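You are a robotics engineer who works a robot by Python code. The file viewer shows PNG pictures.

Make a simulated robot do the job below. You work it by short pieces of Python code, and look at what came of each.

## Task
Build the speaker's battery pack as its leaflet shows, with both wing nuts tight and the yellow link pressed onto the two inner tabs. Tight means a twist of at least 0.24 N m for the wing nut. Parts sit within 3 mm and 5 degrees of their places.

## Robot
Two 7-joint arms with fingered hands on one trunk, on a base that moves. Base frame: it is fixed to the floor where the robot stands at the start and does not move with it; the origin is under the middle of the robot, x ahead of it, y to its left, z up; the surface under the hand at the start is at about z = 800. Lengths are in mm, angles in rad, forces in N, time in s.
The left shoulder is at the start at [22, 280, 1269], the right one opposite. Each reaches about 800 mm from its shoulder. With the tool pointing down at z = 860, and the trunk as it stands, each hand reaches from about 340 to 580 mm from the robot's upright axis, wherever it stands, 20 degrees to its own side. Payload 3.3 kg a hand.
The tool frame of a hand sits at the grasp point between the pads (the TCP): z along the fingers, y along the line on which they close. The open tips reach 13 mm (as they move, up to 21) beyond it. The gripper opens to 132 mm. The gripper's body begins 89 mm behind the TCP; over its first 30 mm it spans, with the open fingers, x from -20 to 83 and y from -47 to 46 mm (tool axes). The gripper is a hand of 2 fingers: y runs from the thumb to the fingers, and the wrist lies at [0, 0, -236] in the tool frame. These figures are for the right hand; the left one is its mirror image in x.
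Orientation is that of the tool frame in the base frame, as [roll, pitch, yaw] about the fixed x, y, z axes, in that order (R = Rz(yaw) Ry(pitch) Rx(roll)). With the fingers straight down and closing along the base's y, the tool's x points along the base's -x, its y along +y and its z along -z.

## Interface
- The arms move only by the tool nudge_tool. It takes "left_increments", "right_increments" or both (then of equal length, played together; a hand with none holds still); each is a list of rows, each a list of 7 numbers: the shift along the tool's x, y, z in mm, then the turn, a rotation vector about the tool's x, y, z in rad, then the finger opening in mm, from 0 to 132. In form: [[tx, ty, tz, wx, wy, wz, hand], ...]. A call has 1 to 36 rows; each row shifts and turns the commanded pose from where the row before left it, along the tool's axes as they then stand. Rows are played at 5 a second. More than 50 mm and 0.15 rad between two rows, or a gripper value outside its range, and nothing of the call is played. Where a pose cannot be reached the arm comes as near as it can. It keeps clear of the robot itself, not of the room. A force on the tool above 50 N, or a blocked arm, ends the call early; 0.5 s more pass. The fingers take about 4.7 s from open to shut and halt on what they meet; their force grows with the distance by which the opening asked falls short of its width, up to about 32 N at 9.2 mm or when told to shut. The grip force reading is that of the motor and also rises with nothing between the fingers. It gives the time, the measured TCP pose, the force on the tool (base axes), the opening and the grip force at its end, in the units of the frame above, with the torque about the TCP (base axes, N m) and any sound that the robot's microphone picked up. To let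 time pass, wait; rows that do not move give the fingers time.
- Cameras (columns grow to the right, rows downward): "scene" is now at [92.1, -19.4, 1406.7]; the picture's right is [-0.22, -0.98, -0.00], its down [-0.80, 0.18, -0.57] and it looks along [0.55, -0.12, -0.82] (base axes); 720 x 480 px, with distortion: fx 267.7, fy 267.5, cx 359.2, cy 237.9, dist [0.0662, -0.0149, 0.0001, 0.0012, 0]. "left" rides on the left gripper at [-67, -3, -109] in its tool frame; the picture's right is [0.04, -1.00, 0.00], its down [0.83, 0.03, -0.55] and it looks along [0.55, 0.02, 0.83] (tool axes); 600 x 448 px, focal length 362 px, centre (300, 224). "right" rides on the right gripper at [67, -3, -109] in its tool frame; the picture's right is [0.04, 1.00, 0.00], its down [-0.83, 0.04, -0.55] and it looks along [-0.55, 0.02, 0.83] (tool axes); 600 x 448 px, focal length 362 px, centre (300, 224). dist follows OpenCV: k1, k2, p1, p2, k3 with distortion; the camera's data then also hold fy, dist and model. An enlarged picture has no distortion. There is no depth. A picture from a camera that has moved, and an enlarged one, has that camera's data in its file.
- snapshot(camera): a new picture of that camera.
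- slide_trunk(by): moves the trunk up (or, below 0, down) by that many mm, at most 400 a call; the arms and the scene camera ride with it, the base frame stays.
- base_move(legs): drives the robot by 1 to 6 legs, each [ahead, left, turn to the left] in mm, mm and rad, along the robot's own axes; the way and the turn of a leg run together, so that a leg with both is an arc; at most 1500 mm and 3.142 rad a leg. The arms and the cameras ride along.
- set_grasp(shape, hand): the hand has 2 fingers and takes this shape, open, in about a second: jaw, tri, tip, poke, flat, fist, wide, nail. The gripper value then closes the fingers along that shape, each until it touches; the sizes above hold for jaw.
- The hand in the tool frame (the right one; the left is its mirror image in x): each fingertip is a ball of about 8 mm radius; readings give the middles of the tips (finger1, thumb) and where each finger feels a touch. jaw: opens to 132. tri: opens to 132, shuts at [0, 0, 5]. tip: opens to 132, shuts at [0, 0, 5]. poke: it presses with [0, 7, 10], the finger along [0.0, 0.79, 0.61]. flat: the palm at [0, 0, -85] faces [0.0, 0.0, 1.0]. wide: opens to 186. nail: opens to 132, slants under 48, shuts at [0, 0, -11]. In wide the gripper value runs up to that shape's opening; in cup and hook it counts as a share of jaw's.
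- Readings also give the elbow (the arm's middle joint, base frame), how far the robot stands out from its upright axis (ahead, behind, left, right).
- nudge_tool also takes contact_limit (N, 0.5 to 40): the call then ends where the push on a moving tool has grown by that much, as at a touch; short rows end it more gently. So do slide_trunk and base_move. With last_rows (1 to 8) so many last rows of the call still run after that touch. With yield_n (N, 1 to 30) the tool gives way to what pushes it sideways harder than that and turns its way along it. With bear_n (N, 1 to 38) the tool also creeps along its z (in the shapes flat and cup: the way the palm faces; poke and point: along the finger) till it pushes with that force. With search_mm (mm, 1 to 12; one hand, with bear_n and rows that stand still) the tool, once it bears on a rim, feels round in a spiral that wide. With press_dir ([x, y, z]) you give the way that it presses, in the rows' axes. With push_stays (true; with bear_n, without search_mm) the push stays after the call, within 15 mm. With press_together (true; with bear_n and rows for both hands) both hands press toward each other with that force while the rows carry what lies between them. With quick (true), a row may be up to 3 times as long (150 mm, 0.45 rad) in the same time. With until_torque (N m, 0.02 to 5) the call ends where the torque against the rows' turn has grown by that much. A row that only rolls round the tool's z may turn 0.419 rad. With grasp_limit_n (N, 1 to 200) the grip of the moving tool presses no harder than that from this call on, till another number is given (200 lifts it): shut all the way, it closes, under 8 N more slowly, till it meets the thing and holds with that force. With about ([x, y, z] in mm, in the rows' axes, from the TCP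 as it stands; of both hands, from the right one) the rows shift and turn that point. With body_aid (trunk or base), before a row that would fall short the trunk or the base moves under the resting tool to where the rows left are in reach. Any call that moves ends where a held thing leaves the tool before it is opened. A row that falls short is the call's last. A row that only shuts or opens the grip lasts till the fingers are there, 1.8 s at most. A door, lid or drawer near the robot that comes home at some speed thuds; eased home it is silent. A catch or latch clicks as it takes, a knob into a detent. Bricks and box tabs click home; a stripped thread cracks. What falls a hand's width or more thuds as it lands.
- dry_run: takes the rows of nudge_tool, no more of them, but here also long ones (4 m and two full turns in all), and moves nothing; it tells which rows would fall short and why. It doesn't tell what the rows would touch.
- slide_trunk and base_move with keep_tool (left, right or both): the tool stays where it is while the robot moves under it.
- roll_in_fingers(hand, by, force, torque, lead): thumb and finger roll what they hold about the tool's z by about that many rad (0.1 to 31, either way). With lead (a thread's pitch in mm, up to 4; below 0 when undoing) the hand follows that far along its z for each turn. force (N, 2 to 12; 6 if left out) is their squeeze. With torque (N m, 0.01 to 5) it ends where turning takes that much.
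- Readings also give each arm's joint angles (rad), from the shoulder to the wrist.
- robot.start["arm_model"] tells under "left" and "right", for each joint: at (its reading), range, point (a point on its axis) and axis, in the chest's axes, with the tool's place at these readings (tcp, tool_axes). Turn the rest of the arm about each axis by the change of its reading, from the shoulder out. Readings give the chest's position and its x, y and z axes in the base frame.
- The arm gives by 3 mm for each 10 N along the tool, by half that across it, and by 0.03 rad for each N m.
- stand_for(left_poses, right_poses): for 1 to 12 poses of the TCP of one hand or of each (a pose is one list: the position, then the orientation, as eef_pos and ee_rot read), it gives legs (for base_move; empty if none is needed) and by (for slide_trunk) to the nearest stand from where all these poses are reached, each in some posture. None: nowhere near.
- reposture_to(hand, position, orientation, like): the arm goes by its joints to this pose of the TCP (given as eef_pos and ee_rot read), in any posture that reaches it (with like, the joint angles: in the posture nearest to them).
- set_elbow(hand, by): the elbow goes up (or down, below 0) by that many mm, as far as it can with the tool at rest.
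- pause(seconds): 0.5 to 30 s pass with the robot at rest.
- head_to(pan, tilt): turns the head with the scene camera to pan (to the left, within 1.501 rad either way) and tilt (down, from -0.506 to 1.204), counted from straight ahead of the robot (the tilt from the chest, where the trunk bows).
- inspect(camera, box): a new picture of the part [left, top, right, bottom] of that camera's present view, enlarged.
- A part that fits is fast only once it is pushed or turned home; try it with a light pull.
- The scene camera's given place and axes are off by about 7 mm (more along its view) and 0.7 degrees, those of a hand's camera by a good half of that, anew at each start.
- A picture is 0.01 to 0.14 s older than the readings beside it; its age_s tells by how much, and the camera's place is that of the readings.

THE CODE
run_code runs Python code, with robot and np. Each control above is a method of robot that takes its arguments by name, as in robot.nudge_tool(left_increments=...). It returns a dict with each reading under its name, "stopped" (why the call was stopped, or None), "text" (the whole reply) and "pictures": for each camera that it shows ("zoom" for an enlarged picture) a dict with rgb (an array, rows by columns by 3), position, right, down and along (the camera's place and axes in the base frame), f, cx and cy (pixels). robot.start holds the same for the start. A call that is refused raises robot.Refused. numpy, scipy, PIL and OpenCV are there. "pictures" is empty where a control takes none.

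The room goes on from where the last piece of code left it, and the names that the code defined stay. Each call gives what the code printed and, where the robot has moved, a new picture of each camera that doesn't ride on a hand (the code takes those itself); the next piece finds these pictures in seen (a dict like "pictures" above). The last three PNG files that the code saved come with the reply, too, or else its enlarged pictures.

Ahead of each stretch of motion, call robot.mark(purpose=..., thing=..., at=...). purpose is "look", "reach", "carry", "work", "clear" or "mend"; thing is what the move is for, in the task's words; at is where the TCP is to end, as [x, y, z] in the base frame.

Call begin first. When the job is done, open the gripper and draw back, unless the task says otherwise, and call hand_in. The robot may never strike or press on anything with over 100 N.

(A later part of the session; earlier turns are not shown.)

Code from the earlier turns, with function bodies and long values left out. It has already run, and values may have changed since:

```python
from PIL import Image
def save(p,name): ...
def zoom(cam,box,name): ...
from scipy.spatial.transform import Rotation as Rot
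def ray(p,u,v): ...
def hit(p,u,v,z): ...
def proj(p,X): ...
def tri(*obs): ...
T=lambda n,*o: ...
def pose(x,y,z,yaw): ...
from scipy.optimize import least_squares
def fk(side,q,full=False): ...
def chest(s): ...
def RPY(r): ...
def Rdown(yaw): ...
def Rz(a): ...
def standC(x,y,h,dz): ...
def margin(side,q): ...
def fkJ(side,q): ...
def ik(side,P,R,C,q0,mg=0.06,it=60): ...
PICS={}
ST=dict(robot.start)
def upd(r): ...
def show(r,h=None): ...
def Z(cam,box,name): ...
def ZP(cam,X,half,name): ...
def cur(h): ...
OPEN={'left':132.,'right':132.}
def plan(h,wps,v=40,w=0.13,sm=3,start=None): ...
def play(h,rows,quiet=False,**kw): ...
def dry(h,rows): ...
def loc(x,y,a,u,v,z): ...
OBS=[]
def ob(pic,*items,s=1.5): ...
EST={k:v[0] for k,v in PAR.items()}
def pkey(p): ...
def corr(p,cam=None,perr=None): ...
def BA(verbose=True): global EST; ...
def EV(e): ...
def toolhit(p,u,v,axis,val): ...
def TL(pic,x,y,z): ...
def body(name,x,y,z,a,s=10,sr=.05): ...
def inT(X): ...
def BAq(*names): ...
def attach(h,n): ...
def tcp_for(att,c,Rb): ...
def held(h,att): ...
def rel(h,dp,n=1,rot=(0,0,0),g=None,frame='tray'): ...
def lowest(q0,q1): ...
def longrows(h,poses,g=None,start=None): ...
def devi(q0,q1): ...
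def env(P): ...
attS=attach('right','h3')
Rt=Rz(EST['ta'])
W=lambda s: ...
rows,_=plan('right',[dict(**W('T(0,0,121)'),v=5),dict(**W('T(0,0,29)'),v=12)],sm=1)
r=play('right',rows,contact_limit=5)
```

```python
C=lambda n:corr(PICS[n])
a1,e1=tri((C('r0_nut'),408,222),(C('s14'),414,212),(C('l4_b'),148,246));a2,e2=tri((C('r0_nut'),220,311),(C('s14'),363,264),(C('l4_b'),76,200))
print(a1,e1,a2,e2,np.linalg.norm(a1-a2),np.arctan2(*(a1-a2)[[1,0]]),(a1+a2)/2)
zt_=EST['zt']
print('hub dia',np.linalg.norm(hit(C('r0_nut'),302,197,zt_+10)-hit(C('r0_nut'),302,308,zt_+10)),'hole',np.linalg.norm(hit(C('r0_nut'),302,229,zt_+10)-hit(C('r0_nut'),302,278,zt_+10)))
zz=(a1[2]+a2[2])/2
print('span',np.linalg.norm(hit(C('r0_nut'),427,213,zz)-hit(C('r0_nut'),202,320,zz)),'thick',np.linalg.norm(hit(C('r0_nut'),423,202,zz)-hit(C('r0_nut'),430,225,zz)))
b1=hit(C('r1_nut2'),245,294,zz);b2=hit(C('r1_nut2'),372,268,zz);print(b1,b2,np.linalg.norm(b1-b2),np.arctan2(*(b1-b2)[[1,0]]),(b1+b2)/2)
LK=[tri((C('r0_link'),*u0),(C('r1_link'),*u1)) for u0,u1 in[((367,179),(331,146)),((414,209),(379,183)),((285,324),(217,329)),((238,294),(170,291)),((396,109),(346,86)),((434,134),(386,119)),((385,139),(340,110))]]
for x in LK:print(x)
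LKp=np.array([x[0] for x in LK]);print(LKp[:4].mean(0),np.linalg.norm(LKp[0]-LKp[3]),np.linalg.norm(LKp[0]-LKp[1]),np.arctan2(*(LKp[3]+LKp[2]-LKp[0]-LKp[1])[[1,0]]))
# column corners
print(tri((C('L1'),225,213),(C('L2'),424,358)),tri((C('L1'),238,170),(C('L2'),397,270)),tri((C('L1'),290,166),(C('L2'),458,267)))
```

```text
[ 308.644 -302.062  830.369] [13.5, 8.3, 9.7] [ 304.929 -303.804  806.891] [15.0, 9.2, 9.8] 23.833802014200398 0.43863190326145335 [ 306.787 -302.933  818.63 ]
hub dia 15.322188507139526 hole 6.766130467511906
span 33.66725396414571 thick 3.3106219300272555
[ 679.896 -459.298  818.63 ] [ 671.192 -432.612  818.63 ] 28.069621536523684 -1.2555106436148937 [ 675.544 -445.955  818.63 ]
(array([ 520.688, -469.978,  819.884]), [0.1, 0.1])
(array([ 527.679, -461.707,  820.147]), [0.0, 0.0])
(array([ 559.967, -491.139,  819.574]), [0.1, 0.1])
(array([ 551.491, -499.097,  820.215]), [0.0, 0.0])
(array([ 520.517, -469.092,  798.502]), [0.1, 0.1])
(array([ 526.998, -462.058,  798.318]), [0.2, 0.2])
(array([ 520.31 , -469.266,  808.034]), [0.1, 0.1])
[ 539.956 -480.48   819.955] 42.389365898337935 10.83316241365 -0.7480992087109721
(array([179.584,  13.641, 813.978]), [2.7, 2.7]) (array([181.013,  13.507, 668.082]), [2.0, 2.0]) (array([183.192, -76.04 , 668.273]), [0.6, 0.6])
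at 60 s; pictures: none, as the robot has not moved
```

```python
a1,e1=tri((C('r0_nut'),220,311),(C('s14'),414,212),(C('l4_b'),148,246));a2,e2=tri((C('r0_nut'),408,222),(C('s14'),363,264),(C('l4_b'),76,200))
n1a=np.arctan2(*(a1-a2)[[1,0]]);print(a1,e1,a2,e2,np.linalg.norm(a1-a2),n1a,(a1+a2)/2)
n1=EV('W(n1x,n1y,0)')
# tool x along the wings
dry('right',longrows('right',[([340,-270,960],Rdown(-2.)),(n1+[0,0,60],Rdown(n1a)),(n1+[0,0,13],Rdown(n1a)),(EV('T(0,-sd,60)'),Rdown(EST['ta']-np.pi/2+.5)),(EV('T(0,-sd,28)'),Rdown(EST['ta']-np.pi/2-.5))],g=60))
```

```text
[ 313.408 -315.731  817.826] [0.1, 0.1, 0.1] [ 300.465 -290.69   817.935] [0.2, 0.3, 0.2] 28.188552789182786 -1.0937343595792464 [ 306.937 -303.21   817.881]
5 rows: every row is in reach
right fingertips at the last pose, as now bent (base frame): [[317.0, -182.0, 823.0], [430.0, -282.0, 823.0]]
at 60 s; pictures: scene
```

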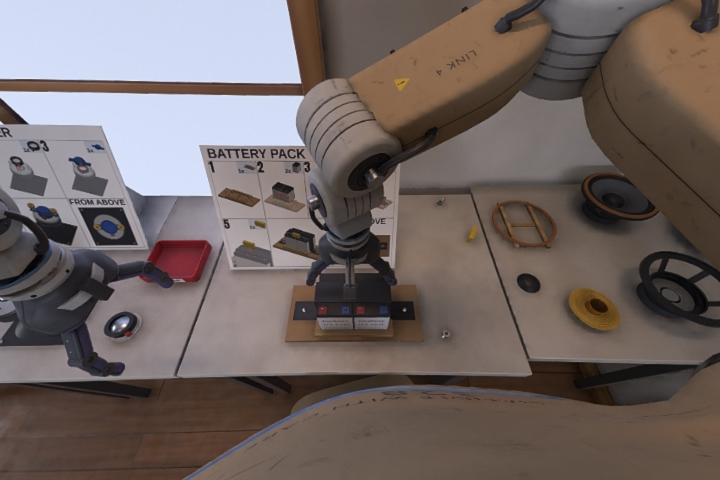

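```python
robot.mark(purpose='reach',thing='near wing nut',at=list(n1+[0,0,13]))
r=upd(robot.set_grasp(shape='tip',hand='right'));OPEN['right']=132.
Rn=Rdown(-1.42)
rows,_=plan('right',[dict(p=[318,-282,945],R=Rdown(-1.85),g=55),dict(p=n1+[0,0,70],R=Rn,g=30,v=25),dict(p=n1+[0,0,42],v=15,g=28)],w=.14)
t=robot.dry_run(right_increments=rows);print(len(rows),t['text'])
if t['text'].startswith('every'):
    r=play('right',rows,grasp_limit_n=12)
Z('right',None,'R11');ZP('right',n1+[0,0,10],75,'r11_a');ZP('scene',n1+[0,0,60],60,'s15')
```

```text
19 every row is in reach
right fingertips at the last pose, as now bent (base frame): [[233.0, -314.0, 836.0], [380.0, -292.0, 837.0]]
t 66.1 stopped: None
right eef_pos=[306.4, -303.4, 842.7] ee_rot=[-3.14, -0.008, -1.423] contact_force=[-0.6, 0.9, -0.7] ft_torque=[-0.03, 0.01, 0.0] gripper_width=26.4 finger_force=0.0 fingertips=[[0.3, 21.8, 5.4], [0.4, -22.2, 5.2]] joint angles=[1.518, 0.468, -2.206, 2.32, -1.096, -0.482, 0.035]
  + right joints allow a turn about the tool's z of [2.967, -2.967]
at 66 s; pictures: scene, R11.png, r11_a.png, s15.png
```

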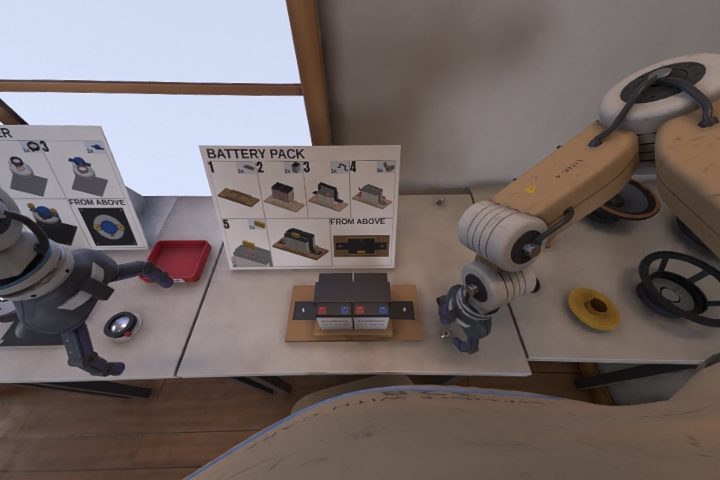

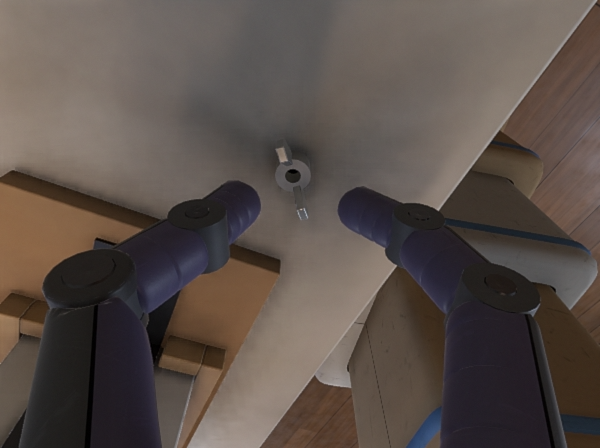

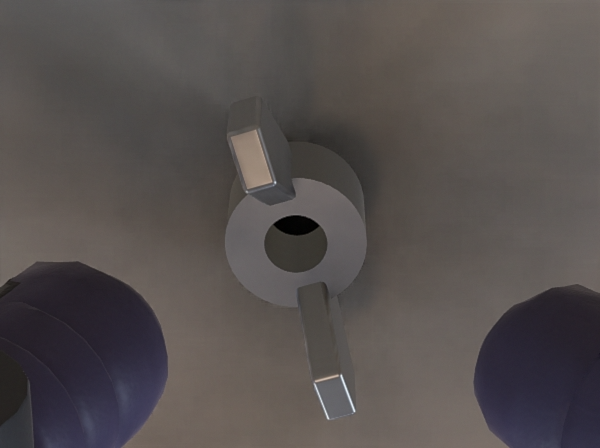

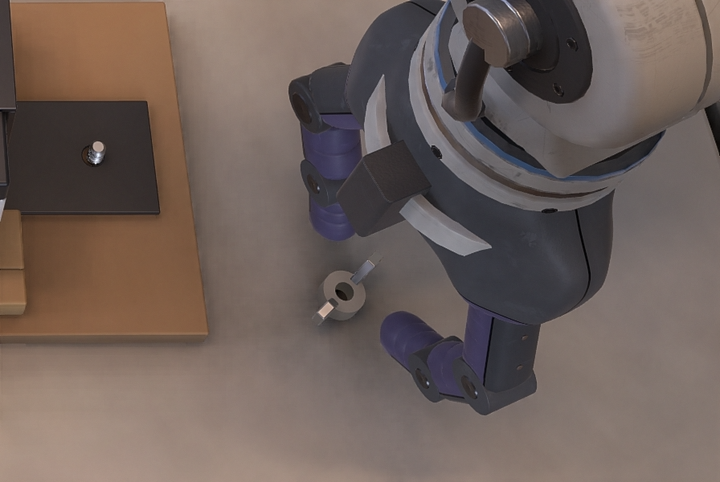

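```python
ob('r11_a',('W(n1x,n1y,nh)',296,243),s=2);ob('s15',('W(n1x,n1y,nh)',344.5,291.5),('T(0,-sd,sh)',98.5,146.5));ob('s14',('W(n1x,n1y,nh)',382.5,245),('T(0,-sd,sh)',137,99));ob('r0_nut',('W(n1x,n1y,nh)',302.5,253),s=2)
ob('R11',('T(-bw,-bl,bh)',279.5,274),('T(-bw,-bl,0)',280,260),('T(bw,-bl,0)',14,170),s=1)
BAq('n1x','n1y','nh','zt','tx','ty')
for uv in [(197,212),(88,273),(418,214),(500,286)]: print(toolhit(PICS['R11'],*uv,0,11).round(1))
P,R=cur('right');print(R.T@(EV('W(n1x,n1y,nh)')-P),toolhit(PICS['r11_a'],296,243,2,P[2]-EST['zt']-EST['nh']))
print('hub bottom edge',hit(C('r11_a'),298,140,EST['zt']),'top edge',hit(C('r11_a'),298,178,EST['zt']+EST['nh']))
print('tips',toolhit(PICS['r11_a'],88,363,2,5.3),toolhit(PICS['r11_a'],554,378,2,5.3))
```

```text
{'zt': (799.1, 1.5), 'tx': (400.6, 0.2), 'ty': (-117.9, 0.2), 'n1x': (306.9, 0.3), 'n1y': (-303.1, 0.3), 'nh': (9.6, 0.4)}
scene [-4.5  1.  -7.7] [12.3 -3.4 13. ] +- [0.9 1.2 1.4] [1.6 1.4 1. ]
left [-3.8  0.1 -1.9] [3.5 0.2 5.1] +- [0.3 0.9 1.3] [1.2 1.3 1.2]
right [-0.9 -1.7  0.9] [1.2 5.5 3.1] +- [0.3 0.9 1.3] [1.3 1.1 1. ]
rms 0.54717156268953
   L1 TL('L1',-kx,ky-.3,kz) [ 0.4 -2.4]
   R1 TL('R1',kx,-ky,kz) [-1.9  3.1]
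   R1 TL('R1',kx,ky,kz) [-1.2 -2.8]
   R10 T(bw,-bl,bh) [-0.1 -1.9]
   R9 T(0,-sd,sh) [-1.6  3.8]
   s2_hand TL('s2_hand',jx,-jy-.5,jz) [-0.7 -3.2]
   s2_hand TL('s2_hand',kx,ky-.3,kz) [2.6 0.5]

[ 11.  -28.5 -15.8]
[ 11.  -46.9 -43.4]
[ 11.   37.7 -12.9]
[ 11.   48.3 -44. ]
[-0.482 -0.435 33.975] [-0.513 -0.512 33.977]
hub bottom edge [ 308.199 -310.756  799.1  ] top edge [ 308.044 -310.425  808.723]
tips [  0.947 -18.878   5.3  ] [ 0.968 22.992  5.3  ]
at 66 s; pictures: none, as the robot has not moved
```

```python
OBS[:]=[o for o in OBS if not o[1].startswith('TL(') and (o[0],o[1])!=('R9','T(0,-sd,sh)')]
BAq('n1x','n1y','nh','zt','tx','ty')
for uv in [(197,212),(88,273),(418,214),(500,286)]: print(toolhit(PICS['R11'],*uv,0,11).round(1))
P,R=cur('right');print(R.T@(EV('W(n1x,n1y,nh)')-P))
print('gap edges',toolhit(PICS['r11_a'],168,363,2,5.3),toolhit(PICS['r11_a'],474,378,2,5.3))
for pn,n in(('R5','h2'),('L4','h1'),('R9','h3')):
    p=PICS[pn];h=p['cam'];print(pn,RPY(p['st'][h+'_ee_rot']).T@(EV(f"H('{n}',0,0,82)")-p['st'][h+'_eef_pos']),p['st'][h+'_fingertips'],p['st'][h+'_touch'])
```

```text
{'zt': (798.9, 1.8), 'tx': (400.3, 0.3), 'ty': (-117.5, 0.3), 'n1x': (306.7, 0.3), 'n1y': (-302.8, 0.3), 'nh': (9.6, 0.4)}
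scene [-4.7  1.5 -7.8] [12.4 -3.7 12.4] +- [0.9 1.3 1.6] [1.6 1.5 1.1]
left [-4.3  0.3 -1.7] [3.7 0.8 4.3] +- [0.6 1.1 1.5] [1.4 1.5 1.4]
right [-0.4 -1.5  1.2] [2.1 5.2 2.7] +- [0.4 1.  1.5] [1.4 1.2 1.1]
rms 0.4748899312635246
   R10 T(bw,-bl,bh) [-0.1 -1.7]
   l2_tray T(si,po,bh) [-2.4 -0.2]

[ 11.  -28.1 -16.2]
[ 11.  -46.4 -43.6]
[ 11.   37.6 -13.2]
[ 11.   48.2 -44.2]
[-0.807 -0.338 34.178]
gap edges [  1.015 -11.537   5.3  ] [ 0.504 15.92   5.3  ]
R5 [-1.291  1.384  4.095] [[0.2, 48.7, 4.7], [0.1, -50.4, 4.8]] [[-0.1, 45.7, 5.2], [0.1, -45.0, 3.8]]
L4 [-0.906 -0.395  7.379] [[0.2, 48.6, 5.2], [-0.2, -51.9, 5.7]] [[0.0, 44.7, 5.4], [-0.7, -45.8, 3.8]]
R9 [ 0.34  -0.847 11.416] [[0.1, 82.1, 0.5], [0.0, -82.8, -1.1]] [[0.2, 75.2, -12.0], [-0.7, -75.9, -11.7]]
at 66 s; pictures: none, as the robot has not moved
```

```python
def trel(h,d,n=1,rot=(0,0,0),g=None): return [[*(float(x)/n for x in d),*(float(x)/n for x in rot),float(OPEN[h] if g is None else g)] for _ in range(n)]
rows=trel('right',[-1.2,-2,22],n=2,g=24)+trel('right',[0,0,11],n=7,g=24)
r=play('right',rows,contact_limit=2.5)
Z('right',[225,140,375,252],'r12_a');ZP('scene',n1+[0,0,30],60,'s16')
```

```text
t 68.5 stopped: stopped in row 7 (right hand): the force on the tool changed by as much as was asked; the commanded pose now lies on the row's line, as far along as the tool got
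right eef_pos=[306.8, -303.8, 813.7] ee_rot=[-3.14, -0.008, -1.423] contact_force=[-0.3, 0.2, 1.6] ft_torque=[0.01, 0.04, 0.02] gripper_width=24.7 finger_force=0.1 fingertips=[[-0.2, 20.4, 4.9], [0.3, -20.7, 4.9]] joint angles=[1.431, 0.466, -2.22, 2.224, -1.049, -0.529, -0.059]
  + right_touch [[-3.4, 18.8, 14.0], [-5.1, -23.1, 14.5]]
  + right joints allow a turn about the tool's z of [3.142, -2.967]
  + stopped in row 7 (right hand) the force on the tool changed by as much as was asked; the commanded pose now lies on the row's line, as far along as the tool got
at 69 s; pictures: scene, r12_a.png, s16.png
```

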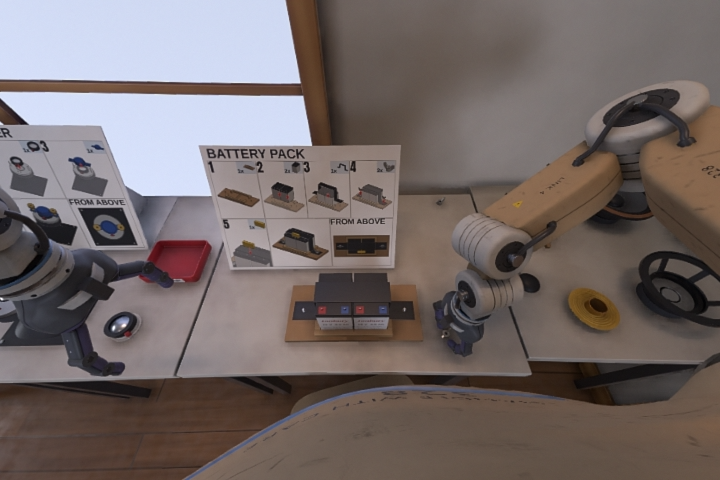

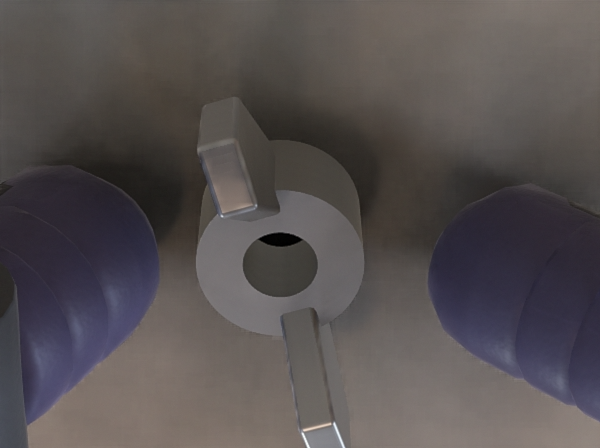

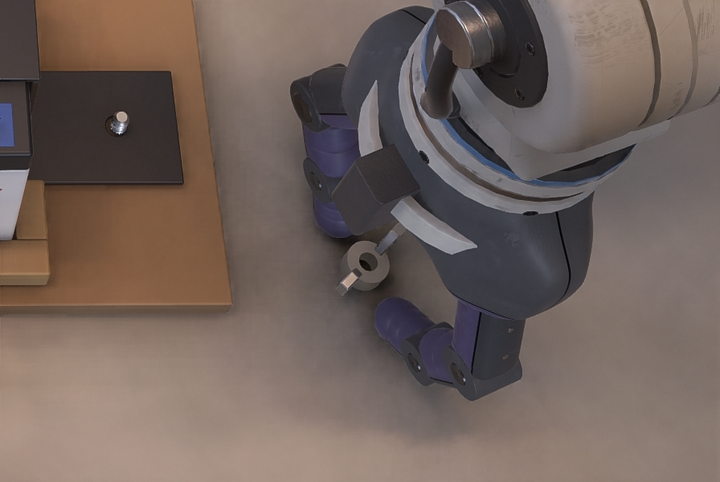

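```python
rows=trel('right',[.3,-1.2,0],g=21)+[[0,0,0,0,0,0,0.]]
r=play('right',rows,grasp_limit_n=14)
Z('right',[225,140,375,252],'r13_a')
if 10<r['right_gripper_width']<18:
    robot.mark(purpose='carry',thing='near wing nut',at=list(EV('T(0,-sd,38)')))
    r=play('right',trel('right',[0,0,-16],n=2))
    Z('right',[225,140,375,252],'r13_b')
```

```text
t 69.6 stopped: None
right eef_pos=[309.2, -302.8, 813.9] ee_rot=[-3.14, -0.006, -1.424] contact_force=[-0.2, 0.1, 3.3] ft_torque=[0.0, -0.03, 0.0] gripper_width=16.7 finger_force=13.5 fingertips=[[0.8, 10.9, 2.8], [0.7, -12.9, 2.9]] joint angles=[1.435, 0.469, -2.218, 2.22, -1.047, -0.525, -0.065]
  + right_touch [[-0.5, 6.0, 3.7], [0.2, -8.0, 4.7]]
  + right joints allow a turn about the tool's z of [3.142, -2.967]
t 70.4 stopped: None
right eef_pos=[307.7, -302.1, 830.2] ee_rot=[-3.14, -0.006, -1.424] contact_force=[0.3, 0.5, -1.6] ft_torque=[0.03, -0.02, 0.01] gripper_width=10.9 finger_force=14.3 fingertips=[[0.1, 6.6, 1.1], [0.1, -9.8, 3.5]] joint angles=[1.477, 0.469, -2.203, 2.276, -1.084, -0.503, -0.005]
  + right_touch [[0.9, 3.1, 7.0], [-0.2, -9.4, 11.2]]
  + right joints allow a turn about the tool's z of [2.967, -2.967]
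at 70 s; pictures: scene, r13_a.png, r13_b.png
```

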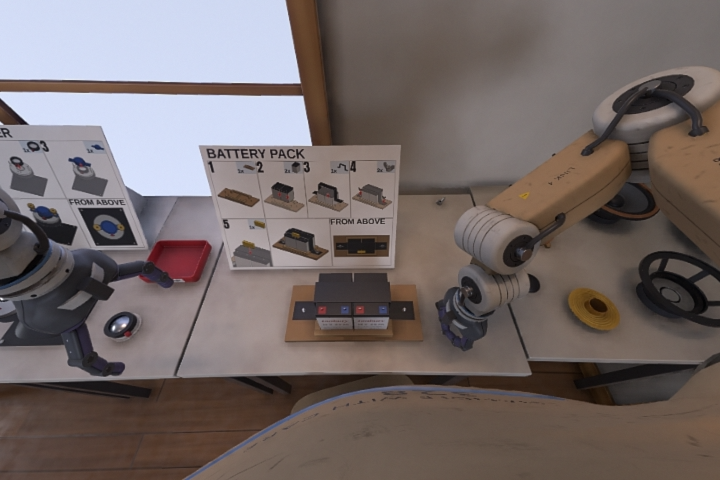

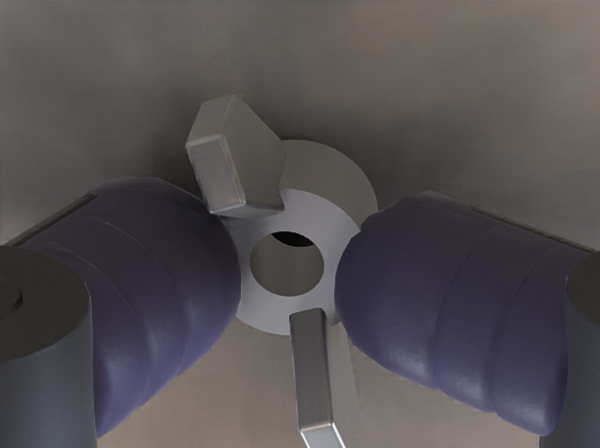

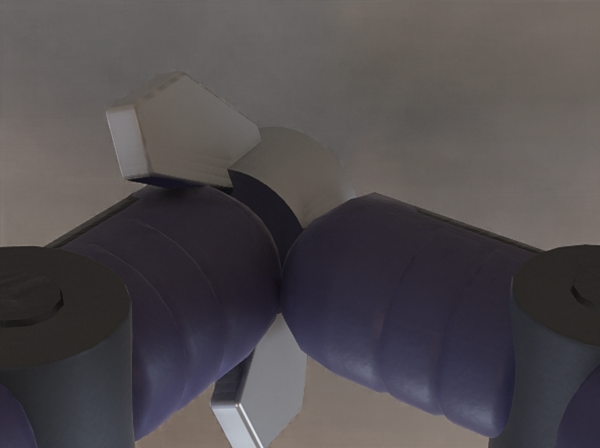

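```python
Z('right',[225,150,385,270],'r14_a');ZP('scene',n1+[0,0,30],60,'s17')
def crop(name,box,k,out):
    im=Image.fromarray(PICS[name]['rgb']).crop(box);im.resize((im.width*k,im.height*k),Image.BICUBIC).save(out)
crop('s17',(300,180,460,340),4,'c.png')
```

```text
at 70 s; pictures: r14_a.png, s17.png, c.png
```

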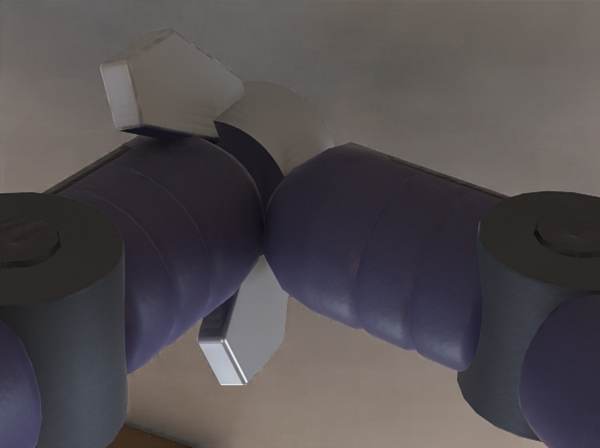

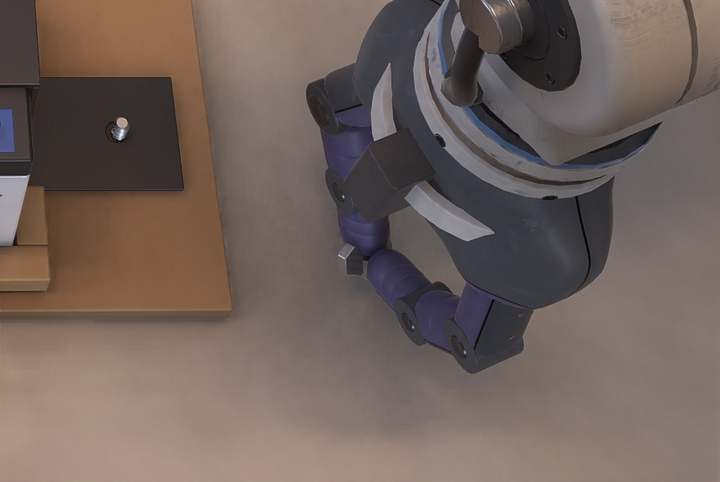

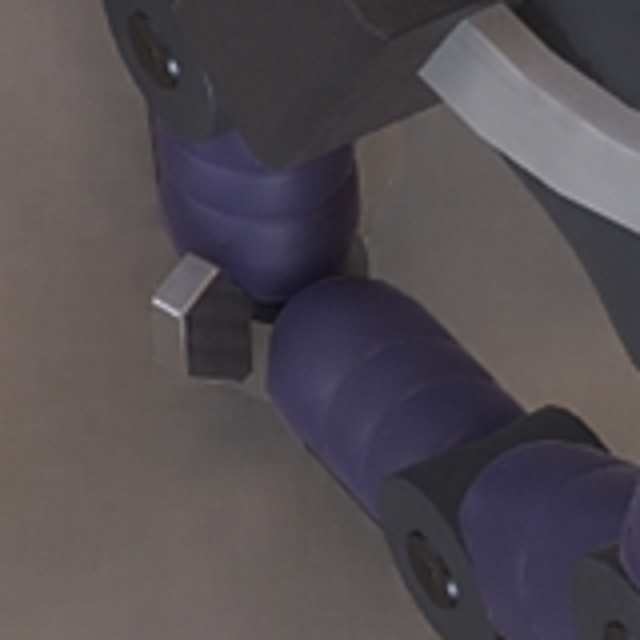

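```python
def nutfit(obs,x0,free=None,prior=None):
    def f(x):
        Rn_=Rot.from_rotvec(x[3:6]).as_matrix()@Rz(x0[6]);out=[]
        for pn,pt,u,v in obs:
            pt=pt(x) if callable(pt) else pt
            out+=list(proj(C(pn),x[:3]+Rn_@np.array(pt))[0]-(u,v))
        return np.array(out)
    s=least_squares(f,np.r_[x0[:6],free or []]);return s.x,Rot.from_rotvec(s.x[3:6]).as_matrix()@Rz(x0[6]),s.fun
print('D',tri((C('r12_a'),221,101),(C('l4_b'),151,223)),hit(C('r12_a'),221,101,EST['zt']+9)-n1,hit(C('r12_a'),217,144,EST['zt']+18.7)-n1,hit(C('r12_a'),239,214,EST['zt']+18.7)-n1)
t_=1.65
# nut frame: +x = wing near the camera, +y = thumb side
obs=[('r14_a',(16.8,-t_,18.7),126,60),('r14_a',(11.4,-t_,18.7),140,126),('r14_a',lambda x:(16.8,-t_,x[6]),174,28),('r14_a',(16.8,t_,18.7),99,67),('r14_a',(11.4,t_,18.7),116,130),
('r14_a',(-11.4,-t_,18.7),223,340),('r14_a',(-11.4,t_,18.7),198,341),('r14_a',(-16.8,-t_,18.7),246,384),('r14_a',(-16.8,t_,18.7),222,386),('r14_a',lambda x:(-16.8,-t_,x[6]),284,335),('s17',(-14.1,0,18.7),346.5,251.3)]
P,R=cur('right')
x,Rn_,res=nutfit(obs,np.r_[P+[0,0,-18],0,.5,0,n1a],[9.])
print(x,res.round(1));print('axis in tool',R.T@Rn_[:,2],'wing in tool',R.T@Rn_[:,0],'bottom centre in tool',R.T@(x[:3]-P),'tilt',np.degrees(np.arccos(Rn_[2,2])))
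rim=np.array([x[:3]+Rn_@np.array([7.65*np.cos(a),7.65*np.sin(a),0]) for a in np.linspace(0,6.28,60)]);lo=rim[rim[:,2].argmin()];print('lowest',lo,R.T@(lo-P),'com',R.T@(x[:3]+Rn_@np.array([0,0,6.7])-P))
for tpt in ST['right_touch']+ST['right_fingertips']:print(Rn_.T@(P+R@np.array(tpt)-x[:3]))
```

```text
D (array([ 313.46, -317.07,  808.75]), [0.6, 0.6]) [  7.171 -13.587   8.733] [  7.202 -14.252  18.433] [ 4.476 -8.455 18.433]
[ 307.504 -302.988  813.408   -0.079    0.441    0.053    9.671] [-1.9  5.1  5.3 -4.5  0.7 -0.  -4.3  3.3  0.1 -4.2  4.3 -1.4  1.  -1.3 -1.   1.6 -5.   0.1  0.8  1.3  0.2  0.1]
axis in tool [-0.019 -0.434 -0.901] wing in tool [ 0.928 -0.343  0.145] bottom centre in tool [ 0.749  0.351 16.796] tilt 25.6527163411351
lowest [ 314.2   -301.338  810.098] [ 0.076 -6.51  20.113] com [ 0.62  -2.554 10.76 ]
[-2.228 -6.353  7.63 ]
[1.653 6.188 9.288]
[ -5.03  -11.384  11.443]
[ 0.949  3.261 16.393]
at 70 s; pictures: none, as the robot has not moved
```

```python
robot.mark(purpose='mend',thing='near wing nut',at=list(n1+[0,0,20]))
r=play('right',trel('right',[0,0,11],n=3)+[[0,0,0,0,0,0,28.]])
Z('right',[225,140,375,252],'r15_a')
r=upd(robot.set_grasp(shape='nail',hand='right'));show(r,'right');OPEN['right']=r['right_gripper_width']
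Z('right',None,'R15')
```

```text
t 72.1 stopped: None
right eef_pos=[308.6, -302.7, 818.5] ee_rot=[-3.138, -0.007, -1.422] contact_force=[-0.3, -0.8, -0.2] ft_torque=[-0.01, 0.02, 0.03] gripper_width=28.4 finger_force=0.0 fingertips=[[-0.4, 22.4, 4.9], [0.7, -23.3, 5.2]] joint angles=[1.442, 0.469, -2.21, 2.234, -1.063, -0.52, -0.047]
  + right joints allow a turn about the tool's z of [3.142, -2.967]
t 73.0 stopped: None
right eef_pos=[308.6, -302.7, 818.5] ee_rot=[-3.138, -0.007, -1.422] contact_force=[1.1, 0.5, -0.9] ft_torque=[-0.01, 0.0, 0.0] gripper_width=123.7 finger_force=0.0 fingertips=[[0.3, 71.5, 4.6], [-0.1, -73.1, 4.8]] joint angles=[1.442, 0.469, -2.21, 2.236, -1.063, -0.52, -0.047]
at 73 s; pictures: scene, r15_a.png, R15.png
```

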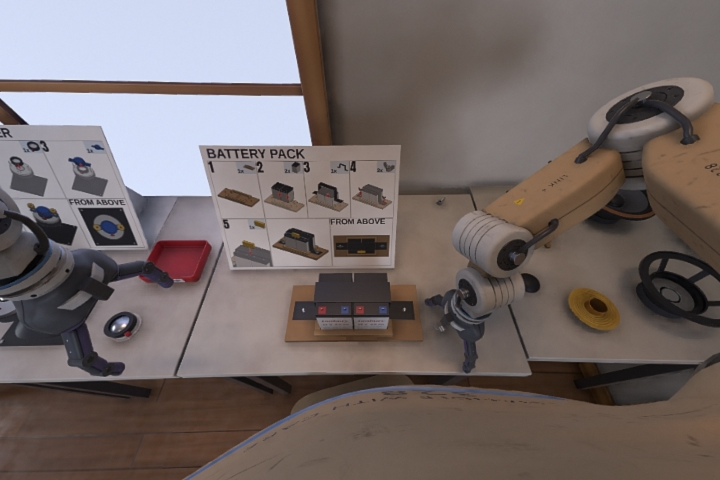

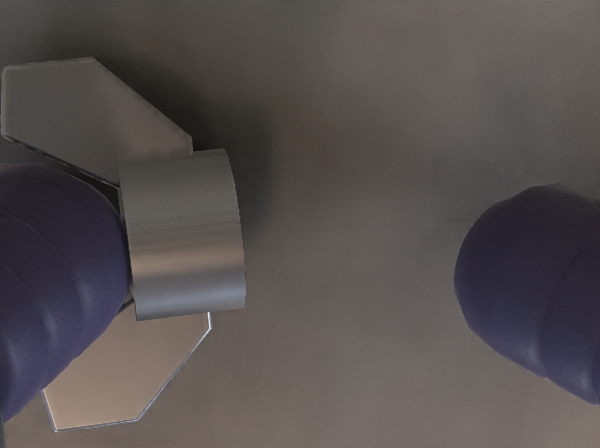

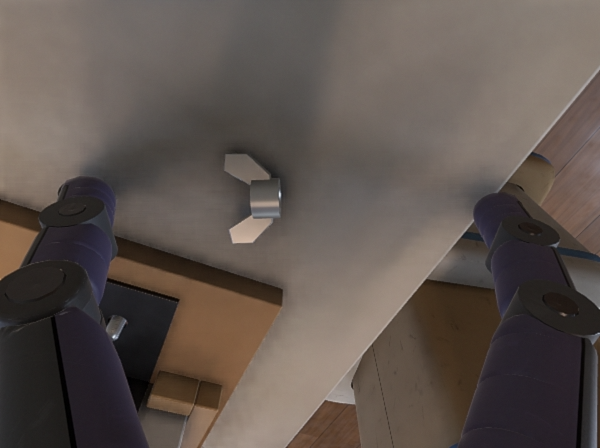

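```python
Z('right',[180,140,330,252],'r16_a');ZP('scene',n1+[0,0,30],60,'s18');crop('s18',(280,190,440,350),4,'c.png')
```

```text
at 73 s; pictures: r16_a.png, s18.png, c.png
```

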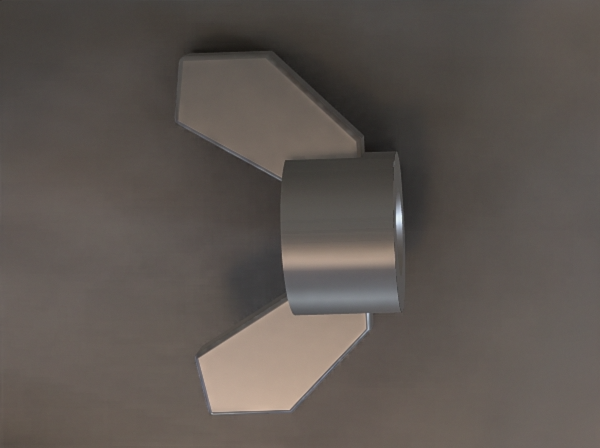

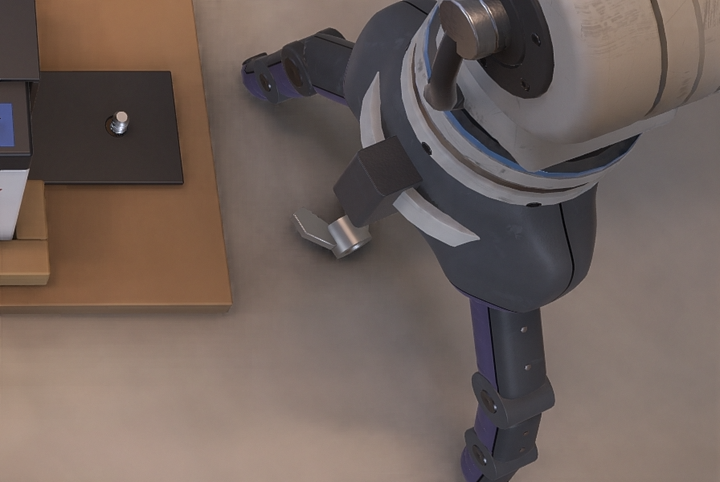

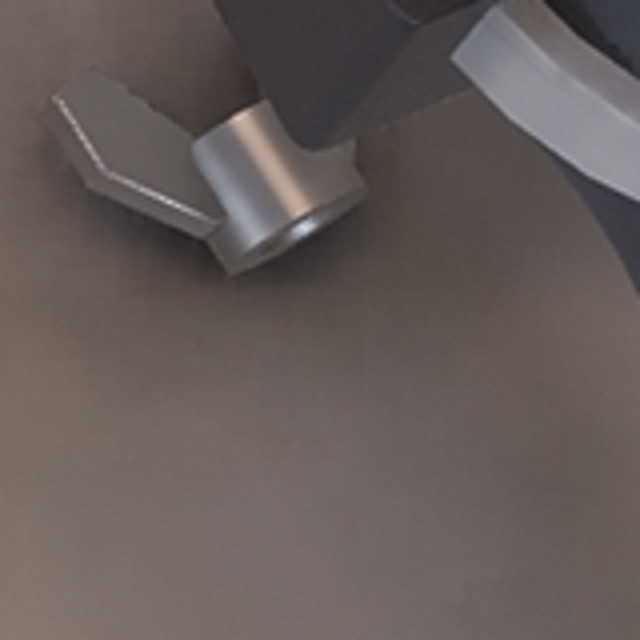

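```python
obs=[('r16_a',lambda x:(x[7],-t_,18.7),182,60),('r16_a',(11,-t_,18.7),178,121),('r16_a',lambda x:(x[7],-t_,x[6]),268,57),('r16_a',lambda x:(8.8,-t_,x[8]),358,141),
('r16_a',lambda x:(-x[7],-t_,18.7),212,413),('r16_a',(-11,-t_,18.7),198,361),('r16_a',lambda x:(-x[7],-t_,x[6]),291,410),('r16_a',lambda x:(-8.8,-t_,x[8]),367,329),
('s18',lambda x:(-x[7],-t_,18.7),280+54/4,190+96/4),('s18',lambda x:(-x[7],-t_,x[6]),280+106/4,190+172/4),('s18',lambda x:(-8.8,-t_,x[8]),280+213/4,190+222/4),('s18',(0,0,0),280+300/4,190+233/4)]
P,R=cur('right')
x,Rn_,res=nutfit(obs,np.r_[310,-302,807,-.3,1.5,0,-1.4],[10.,16.8,2.])
print(x,res.round(1));print('axis',Rn_[:,2],'in tool',R.T@Rn_[:,2],'wing in tool',R.T@Rn_[:,0],'bottom centre in tool',R.T@(x[:3]-P),'tilt',np.degrees(np.arccos(Rn_[2,2])))
print(proj(C('r16_a'),[x[:3]+Rn_@np.array([0,-7.65,h]) for h in(0,9.6)]))
```

```text
[ 315.198 -300.728  805.61    -0.044    1.529    0.284   10.675   16.643    3.015] [-3.9  0.6  5.5  2.7 -0.1  0.3 -0.   0.3 -3.9  1.1  5.3 -3.8  1.4  0.3  1.1 -1.5 -0.4 -5.5 -1.3 -4.2 -0.8 -4.2 -3.2 -5.3]
axis [0.978 0.205 0.048] in tool [-0.057 -0.997 -0.044] wing in tool [ 0.945 -0.069  0.321] bottom centre in tool [-1.063 -6.771 12.907] tilt 87.27471016032398
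[[394.786 247.095]
 [286.694 251.56 ]]
at 73 s; pictures: none, as the robot has not moved
```

```python
O=np.array([315.0,-300.8,799.3]);sdir=-np.array([.982,.19,0]);sdir/=np.linalg.norm(sdir)
robot.mark(purpose='mend',thing='near wing nut',at=[285,-307,826])
rows=trel('right',[-1.6,0,-4.3],n=2,g=50)+[[0,0,0,0,0,0,50.]]*2
r=play('right',rows)
P,R=cur('right');th=P+R@(np.array(r['right_fingertips'][1])+[0.3,2.2,0]);print('thumb s,lat,z',(th-O)@sdir,(th-O)@np.cross([0,0,1],sdir),th[2]-O[2])
Z('right',[150,130,330,265],'r17_a');ZP('scene',n1+[0,0,30],60,'s19')
```

```text
t 74.4 stopped: None
right eef_pos=[307.8, -299.2, 824.2] ee_rot=[-3.138, -0.007, -1.422] contact_force=[-0.1, 0.2, -0.1] ft_torque=[0.0, 0.03, 0.0] gripper_width=67.7 finger_force=0.0 fingertips=[[-0.3, 33.9, -7.4], [0.1, -45.4, 3.8]] joint angles=[1.454, 0.461, -2.203, 2.248, -1.077, -0.51, -0.023]
  + left_mean force [0.05, 0.16, -0.03]
  + right_mean force [-0.06, -0.35, 0.22]
  + right joints allow a turn about the tool's z of [2.967, -2.967]
thumb s,lat,z -36.3917031017342 -0.6850031513509488 21.25811609849734
at 75 s; pictures: scene, r17_a.png, s19.png
```

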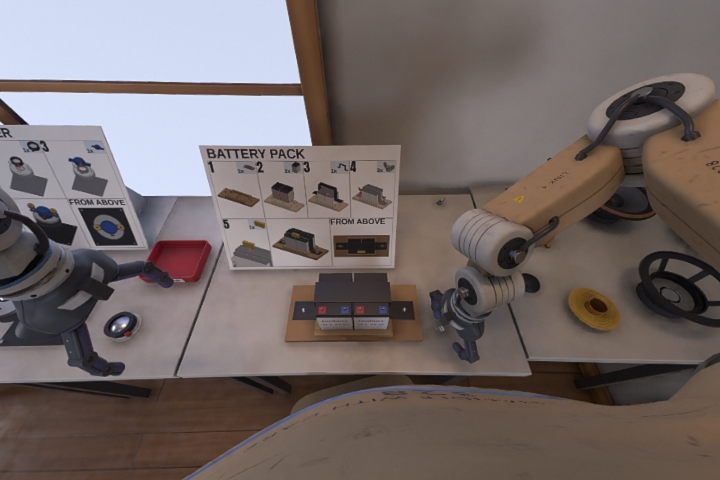

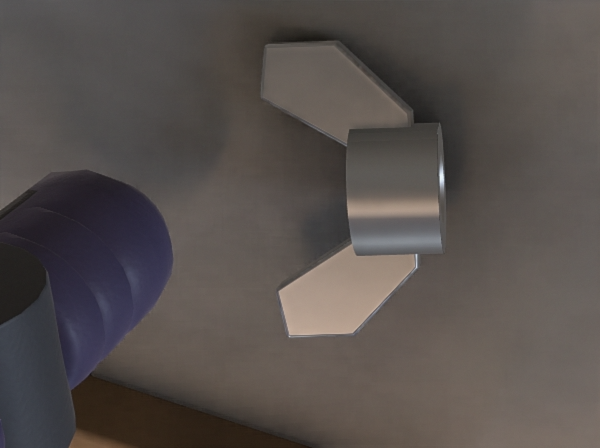

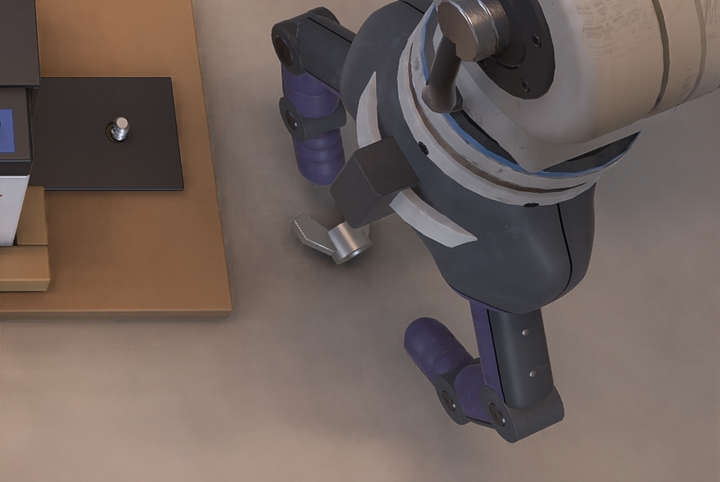

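```python
r=upd(robot.pause(seconds=0.5));show(r,'right')
P,R=cur('right');th=P+R@(np.array(r['right_fingertips'][1])+[0.3,2.2,0]);print('thumb s,lat,z',(th-O)@sdir,(th-O)@np.cross([0,0,1],sdir),th[2]-O[2])
Z('right',None,'R17');Z('right',[150,130,420,332],'r17_a');ZP('scene',n1+[0,0,30],60,'s19')
```

```text
t 75.3 stopped: None
right eef_pos=[307.8, -299.3, 824.2] ee_rot=[-3.138, -0.007, -1.422] contact_force=[0.2, 0.4, 0.5] ft_torque=[0.0, 0.01, -0.02] gripper_width=47.4 finger_force=0.0 fingertips=[[0.1, 30.0, -9.5], [0.3, -33.0, -7.9]] joint angles=[1.454, 0.461, -2.203, 2.248, -1.077, -0.51, -0.023]
  + left_mean force [0.05, 0.08, 0.41]
  + right_mean force [-0.07, -0.05, 0.05]
thumb s,lat,z -23.936885618197216 -0.9949679384979646 32.914606216041875
at 75 s; pictures: scene, R17.png, r17_a.png, s19.png
```

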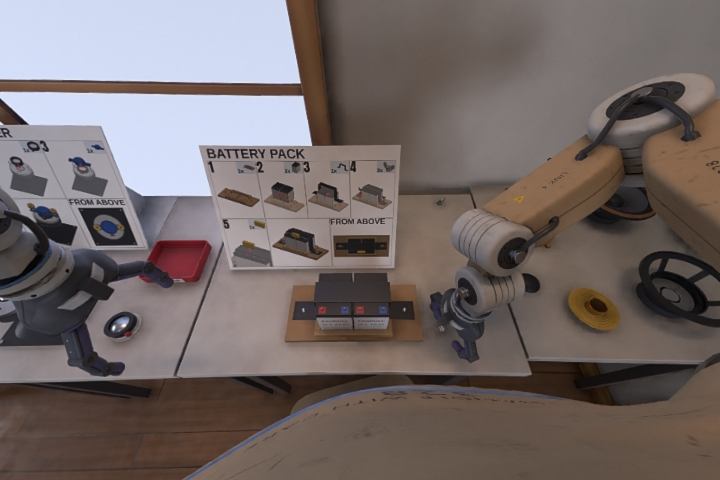

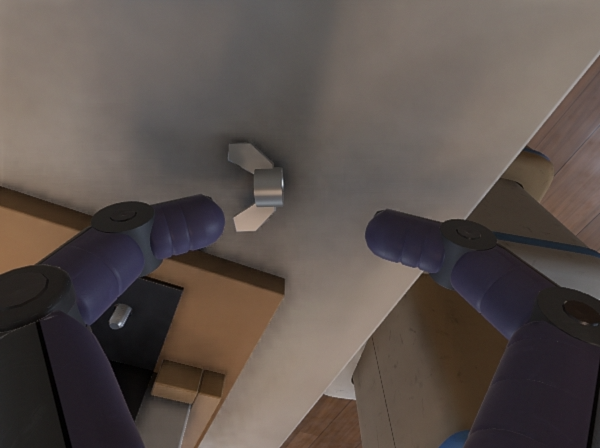

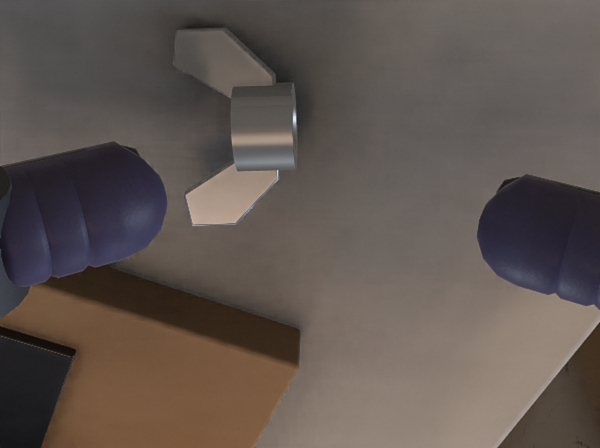

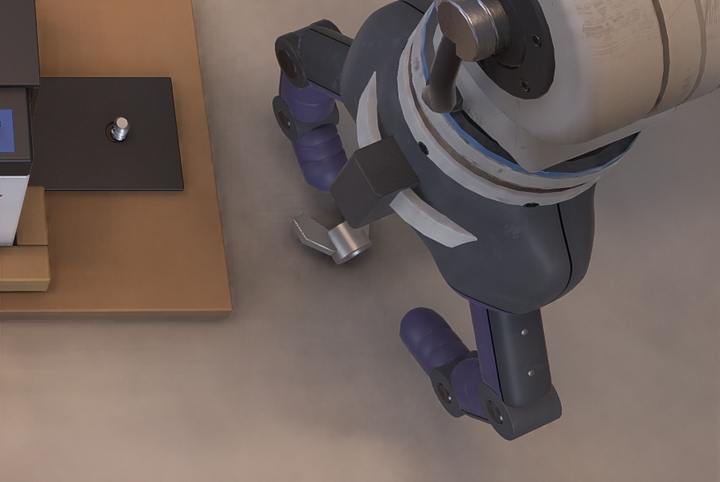

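```python
tb,e=tri((C('r17_a'),112,200),(C('s19'),325,170));tb_t=R.T@(tb-P);print(tb_t,e)
fb,e=tri((C('r17_a'),532,233),(C('s19'),421,329));print(R.T@(fb-P),e)
TH=np.array([0.6,-31,-7.9])
lat=np.cross([0,0,1],sdir)
def thumb():
    P,R=cur('right');th=P+R@TH-O;return np.array([th@sdir,th@lat,th[2]])
def smove(ds,dl,dz,n=1): return rel('right',sdir*ds+lat*dl+np.array([0,0,dz]),n=n,frame='base')
t0_=thumb();print(t0_)
r=play('right',smove(-21-t0_[0],-t0_[1],18-t0_[2],n=3));print(thumb())
Z('right',[180,130,380,280],'r18_a');ZP('scene',n1+[0,0,30],60,'s20')
```

```text
[  0.282 -31.742  -3.004] [0.2, 0.2]
[ 0.056 30.572 -8.76 ] [1.1, 1.1]
[-24.137  -0.987  32.915]
t 76.3 stopped: None
right eef_pos=[304.8, -301.8, 808.5] ee_rot=[-3.14, -0.007, -1.422] contact_force=[-0.6, -0.1, 0.5] ft_torque=[-0.02, -0.02, 0.02] gripper_width=50.2 finger_force=0.1 fingertips=[[0.1, 32.8, -8.6], [0.1, -34.7, -10.6]] joint angles=[1.405, 0.466, -2.217, 2.206, -1.047, -0.545, -0.073]
  + right joints allow a turn about the tool's z of [3.142, -2.967]
[-20.732   0.899  17.153]
at 76 s; pictures: scene, r18_a.png, s20.png
```

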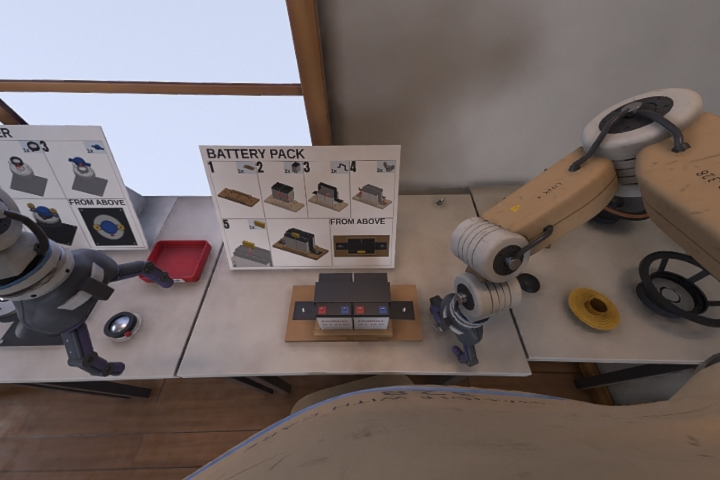

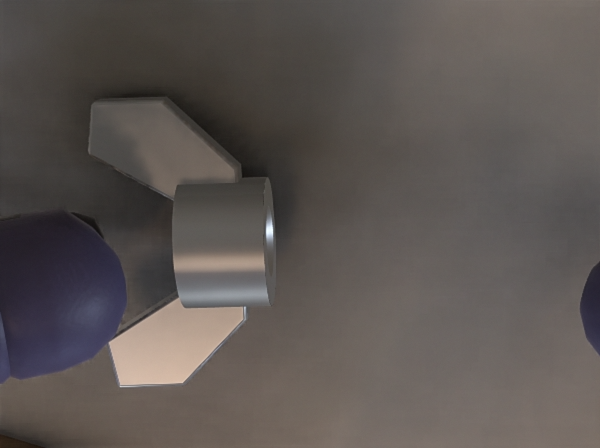

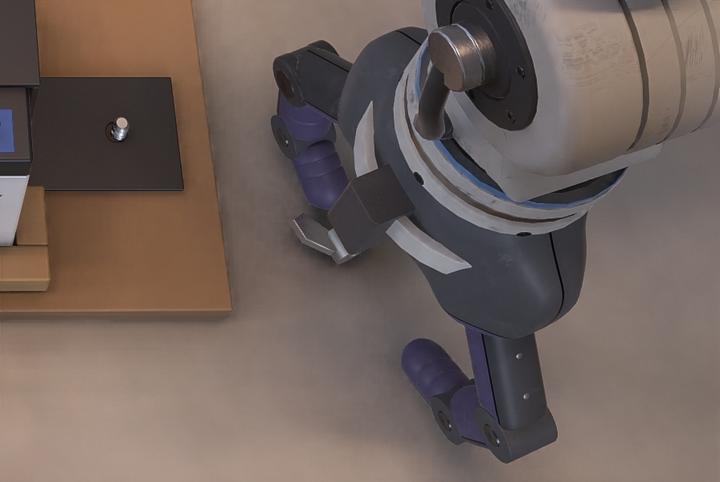

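```python
TH=np.array([0.6,-33.5,-10.6])
rows=smove(5.5,-.6,-1.8,n=2)+smove(4.2,0,1.6,n=2)+smove(4.5,0,1.,n=2)+smove(4,0,.1,n=2)+smove(3.5,0,-.2,n=2)
r=play('right',rows);print(thumb())
Z('right',[130,130,350,295],'r19_a');ZP('scene',n1+[0,0,30],60,'s21')
```

```text
t 78.6 stopped: None
right eef_pos=[285.1, -304.7, 808.7] ee_rot=[-3.138, -0.007, -1.422] contact_force=[0.5, 0.4, -0.4] ft_torque=[-0.01, 0.03, -0.03] gripper_width=50.4 finger_force=0.1 fingertips=[[0.1, 32.8, -8.6], [0.1, -34.7, -10.6]] joint angles=[1.347, 0.489, -2.182, 2.267, -1.117, -0.614, -0.017]
  + right joints allow a turn about the tool's z of [2.967, -2.967]
[-3.313  0.09  20.124]
at 79 s; pictures: scene, r19_a.png, s21.png
```

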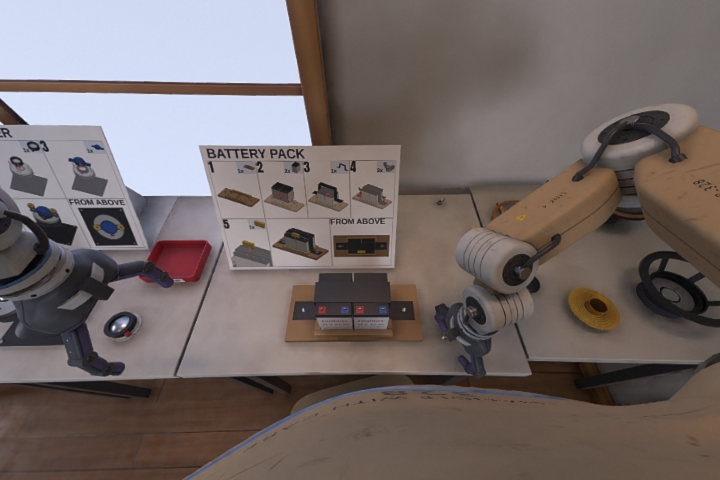

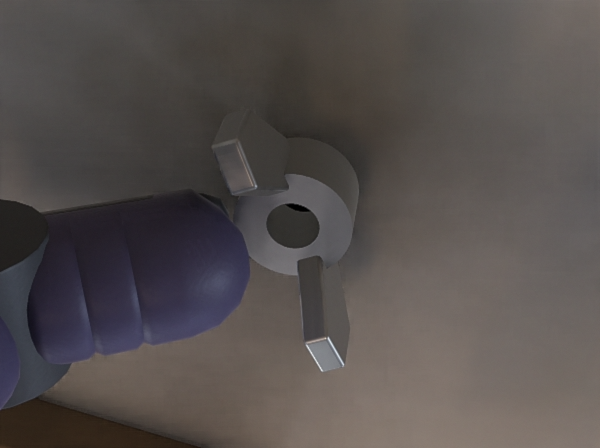

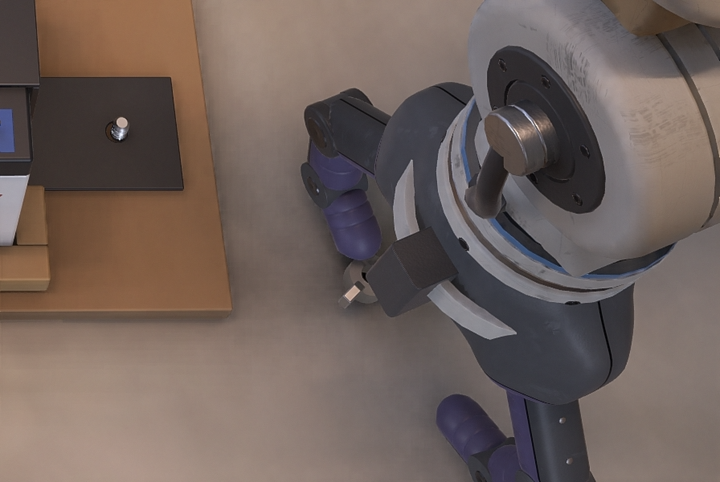

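```python
nt=hit(C('r19_a'),293,225,EST['zt']+9.9);w1=hit(C('r19_a'),234,167,EST['zt']+19);w2=hit(C('r19_a'),325,355,EST['zt']+19)
n1a=np.arctan2(*(w1-w2)[[1,0]]);P,R=cur('right');dn=R.T@(nt-P);print(nt,n1a,dn)
robot.mark(purpose='reach',thing='near wing nut',at=[nt[0],nt[1],799])
rows=trel('right',[dn[0]-.4,dn[1]-.6,0],n=3,g=38)+trel('right',[0,0,5.5],n=2,g=26)+[[0,0,0,0,0,0,26.]]*2
rows[0][6]=50.
r=play('right',rows);P,R=cur('right');print(R.T@(nt-P))
Z('right',[215,150,385,277],'r20_a');ZP('scene',n1+[0,0,30],60,'s22')
```

```text
[ 306.145 -302.783  808.791] -1.0890514777873173 [  1.225 -21.097  -0.006]
t 80.4 stopped: None
right eef_pos=[306.1, -302.6, 803.5] ee_rot=[-3.138, -0.007, -1.422] contact_force=[0.1, 0.4, 0.8] ft_torque=[-0.01, -0.03, -0.03] gripper_width=25.4 finger_force=0.1 fingertips=[[0.4, 19.5, -11.4], [0.0, -21.3, -10.9]] joint angles=[1.353, 0.503, -2.157, 2.189, -1.089, -0.559, -0.11]
  + left_mean force [0.3, 0.03, -0.14]
  + right_mean force [0.26, -0.07, -0.25]
  + right joints allow a turn about the tool's z of [3.142, -2.967]
[ 0.225 -0.037 -5.289]
at 80 s; pictures: scene, r20_a.png, s22.png
```

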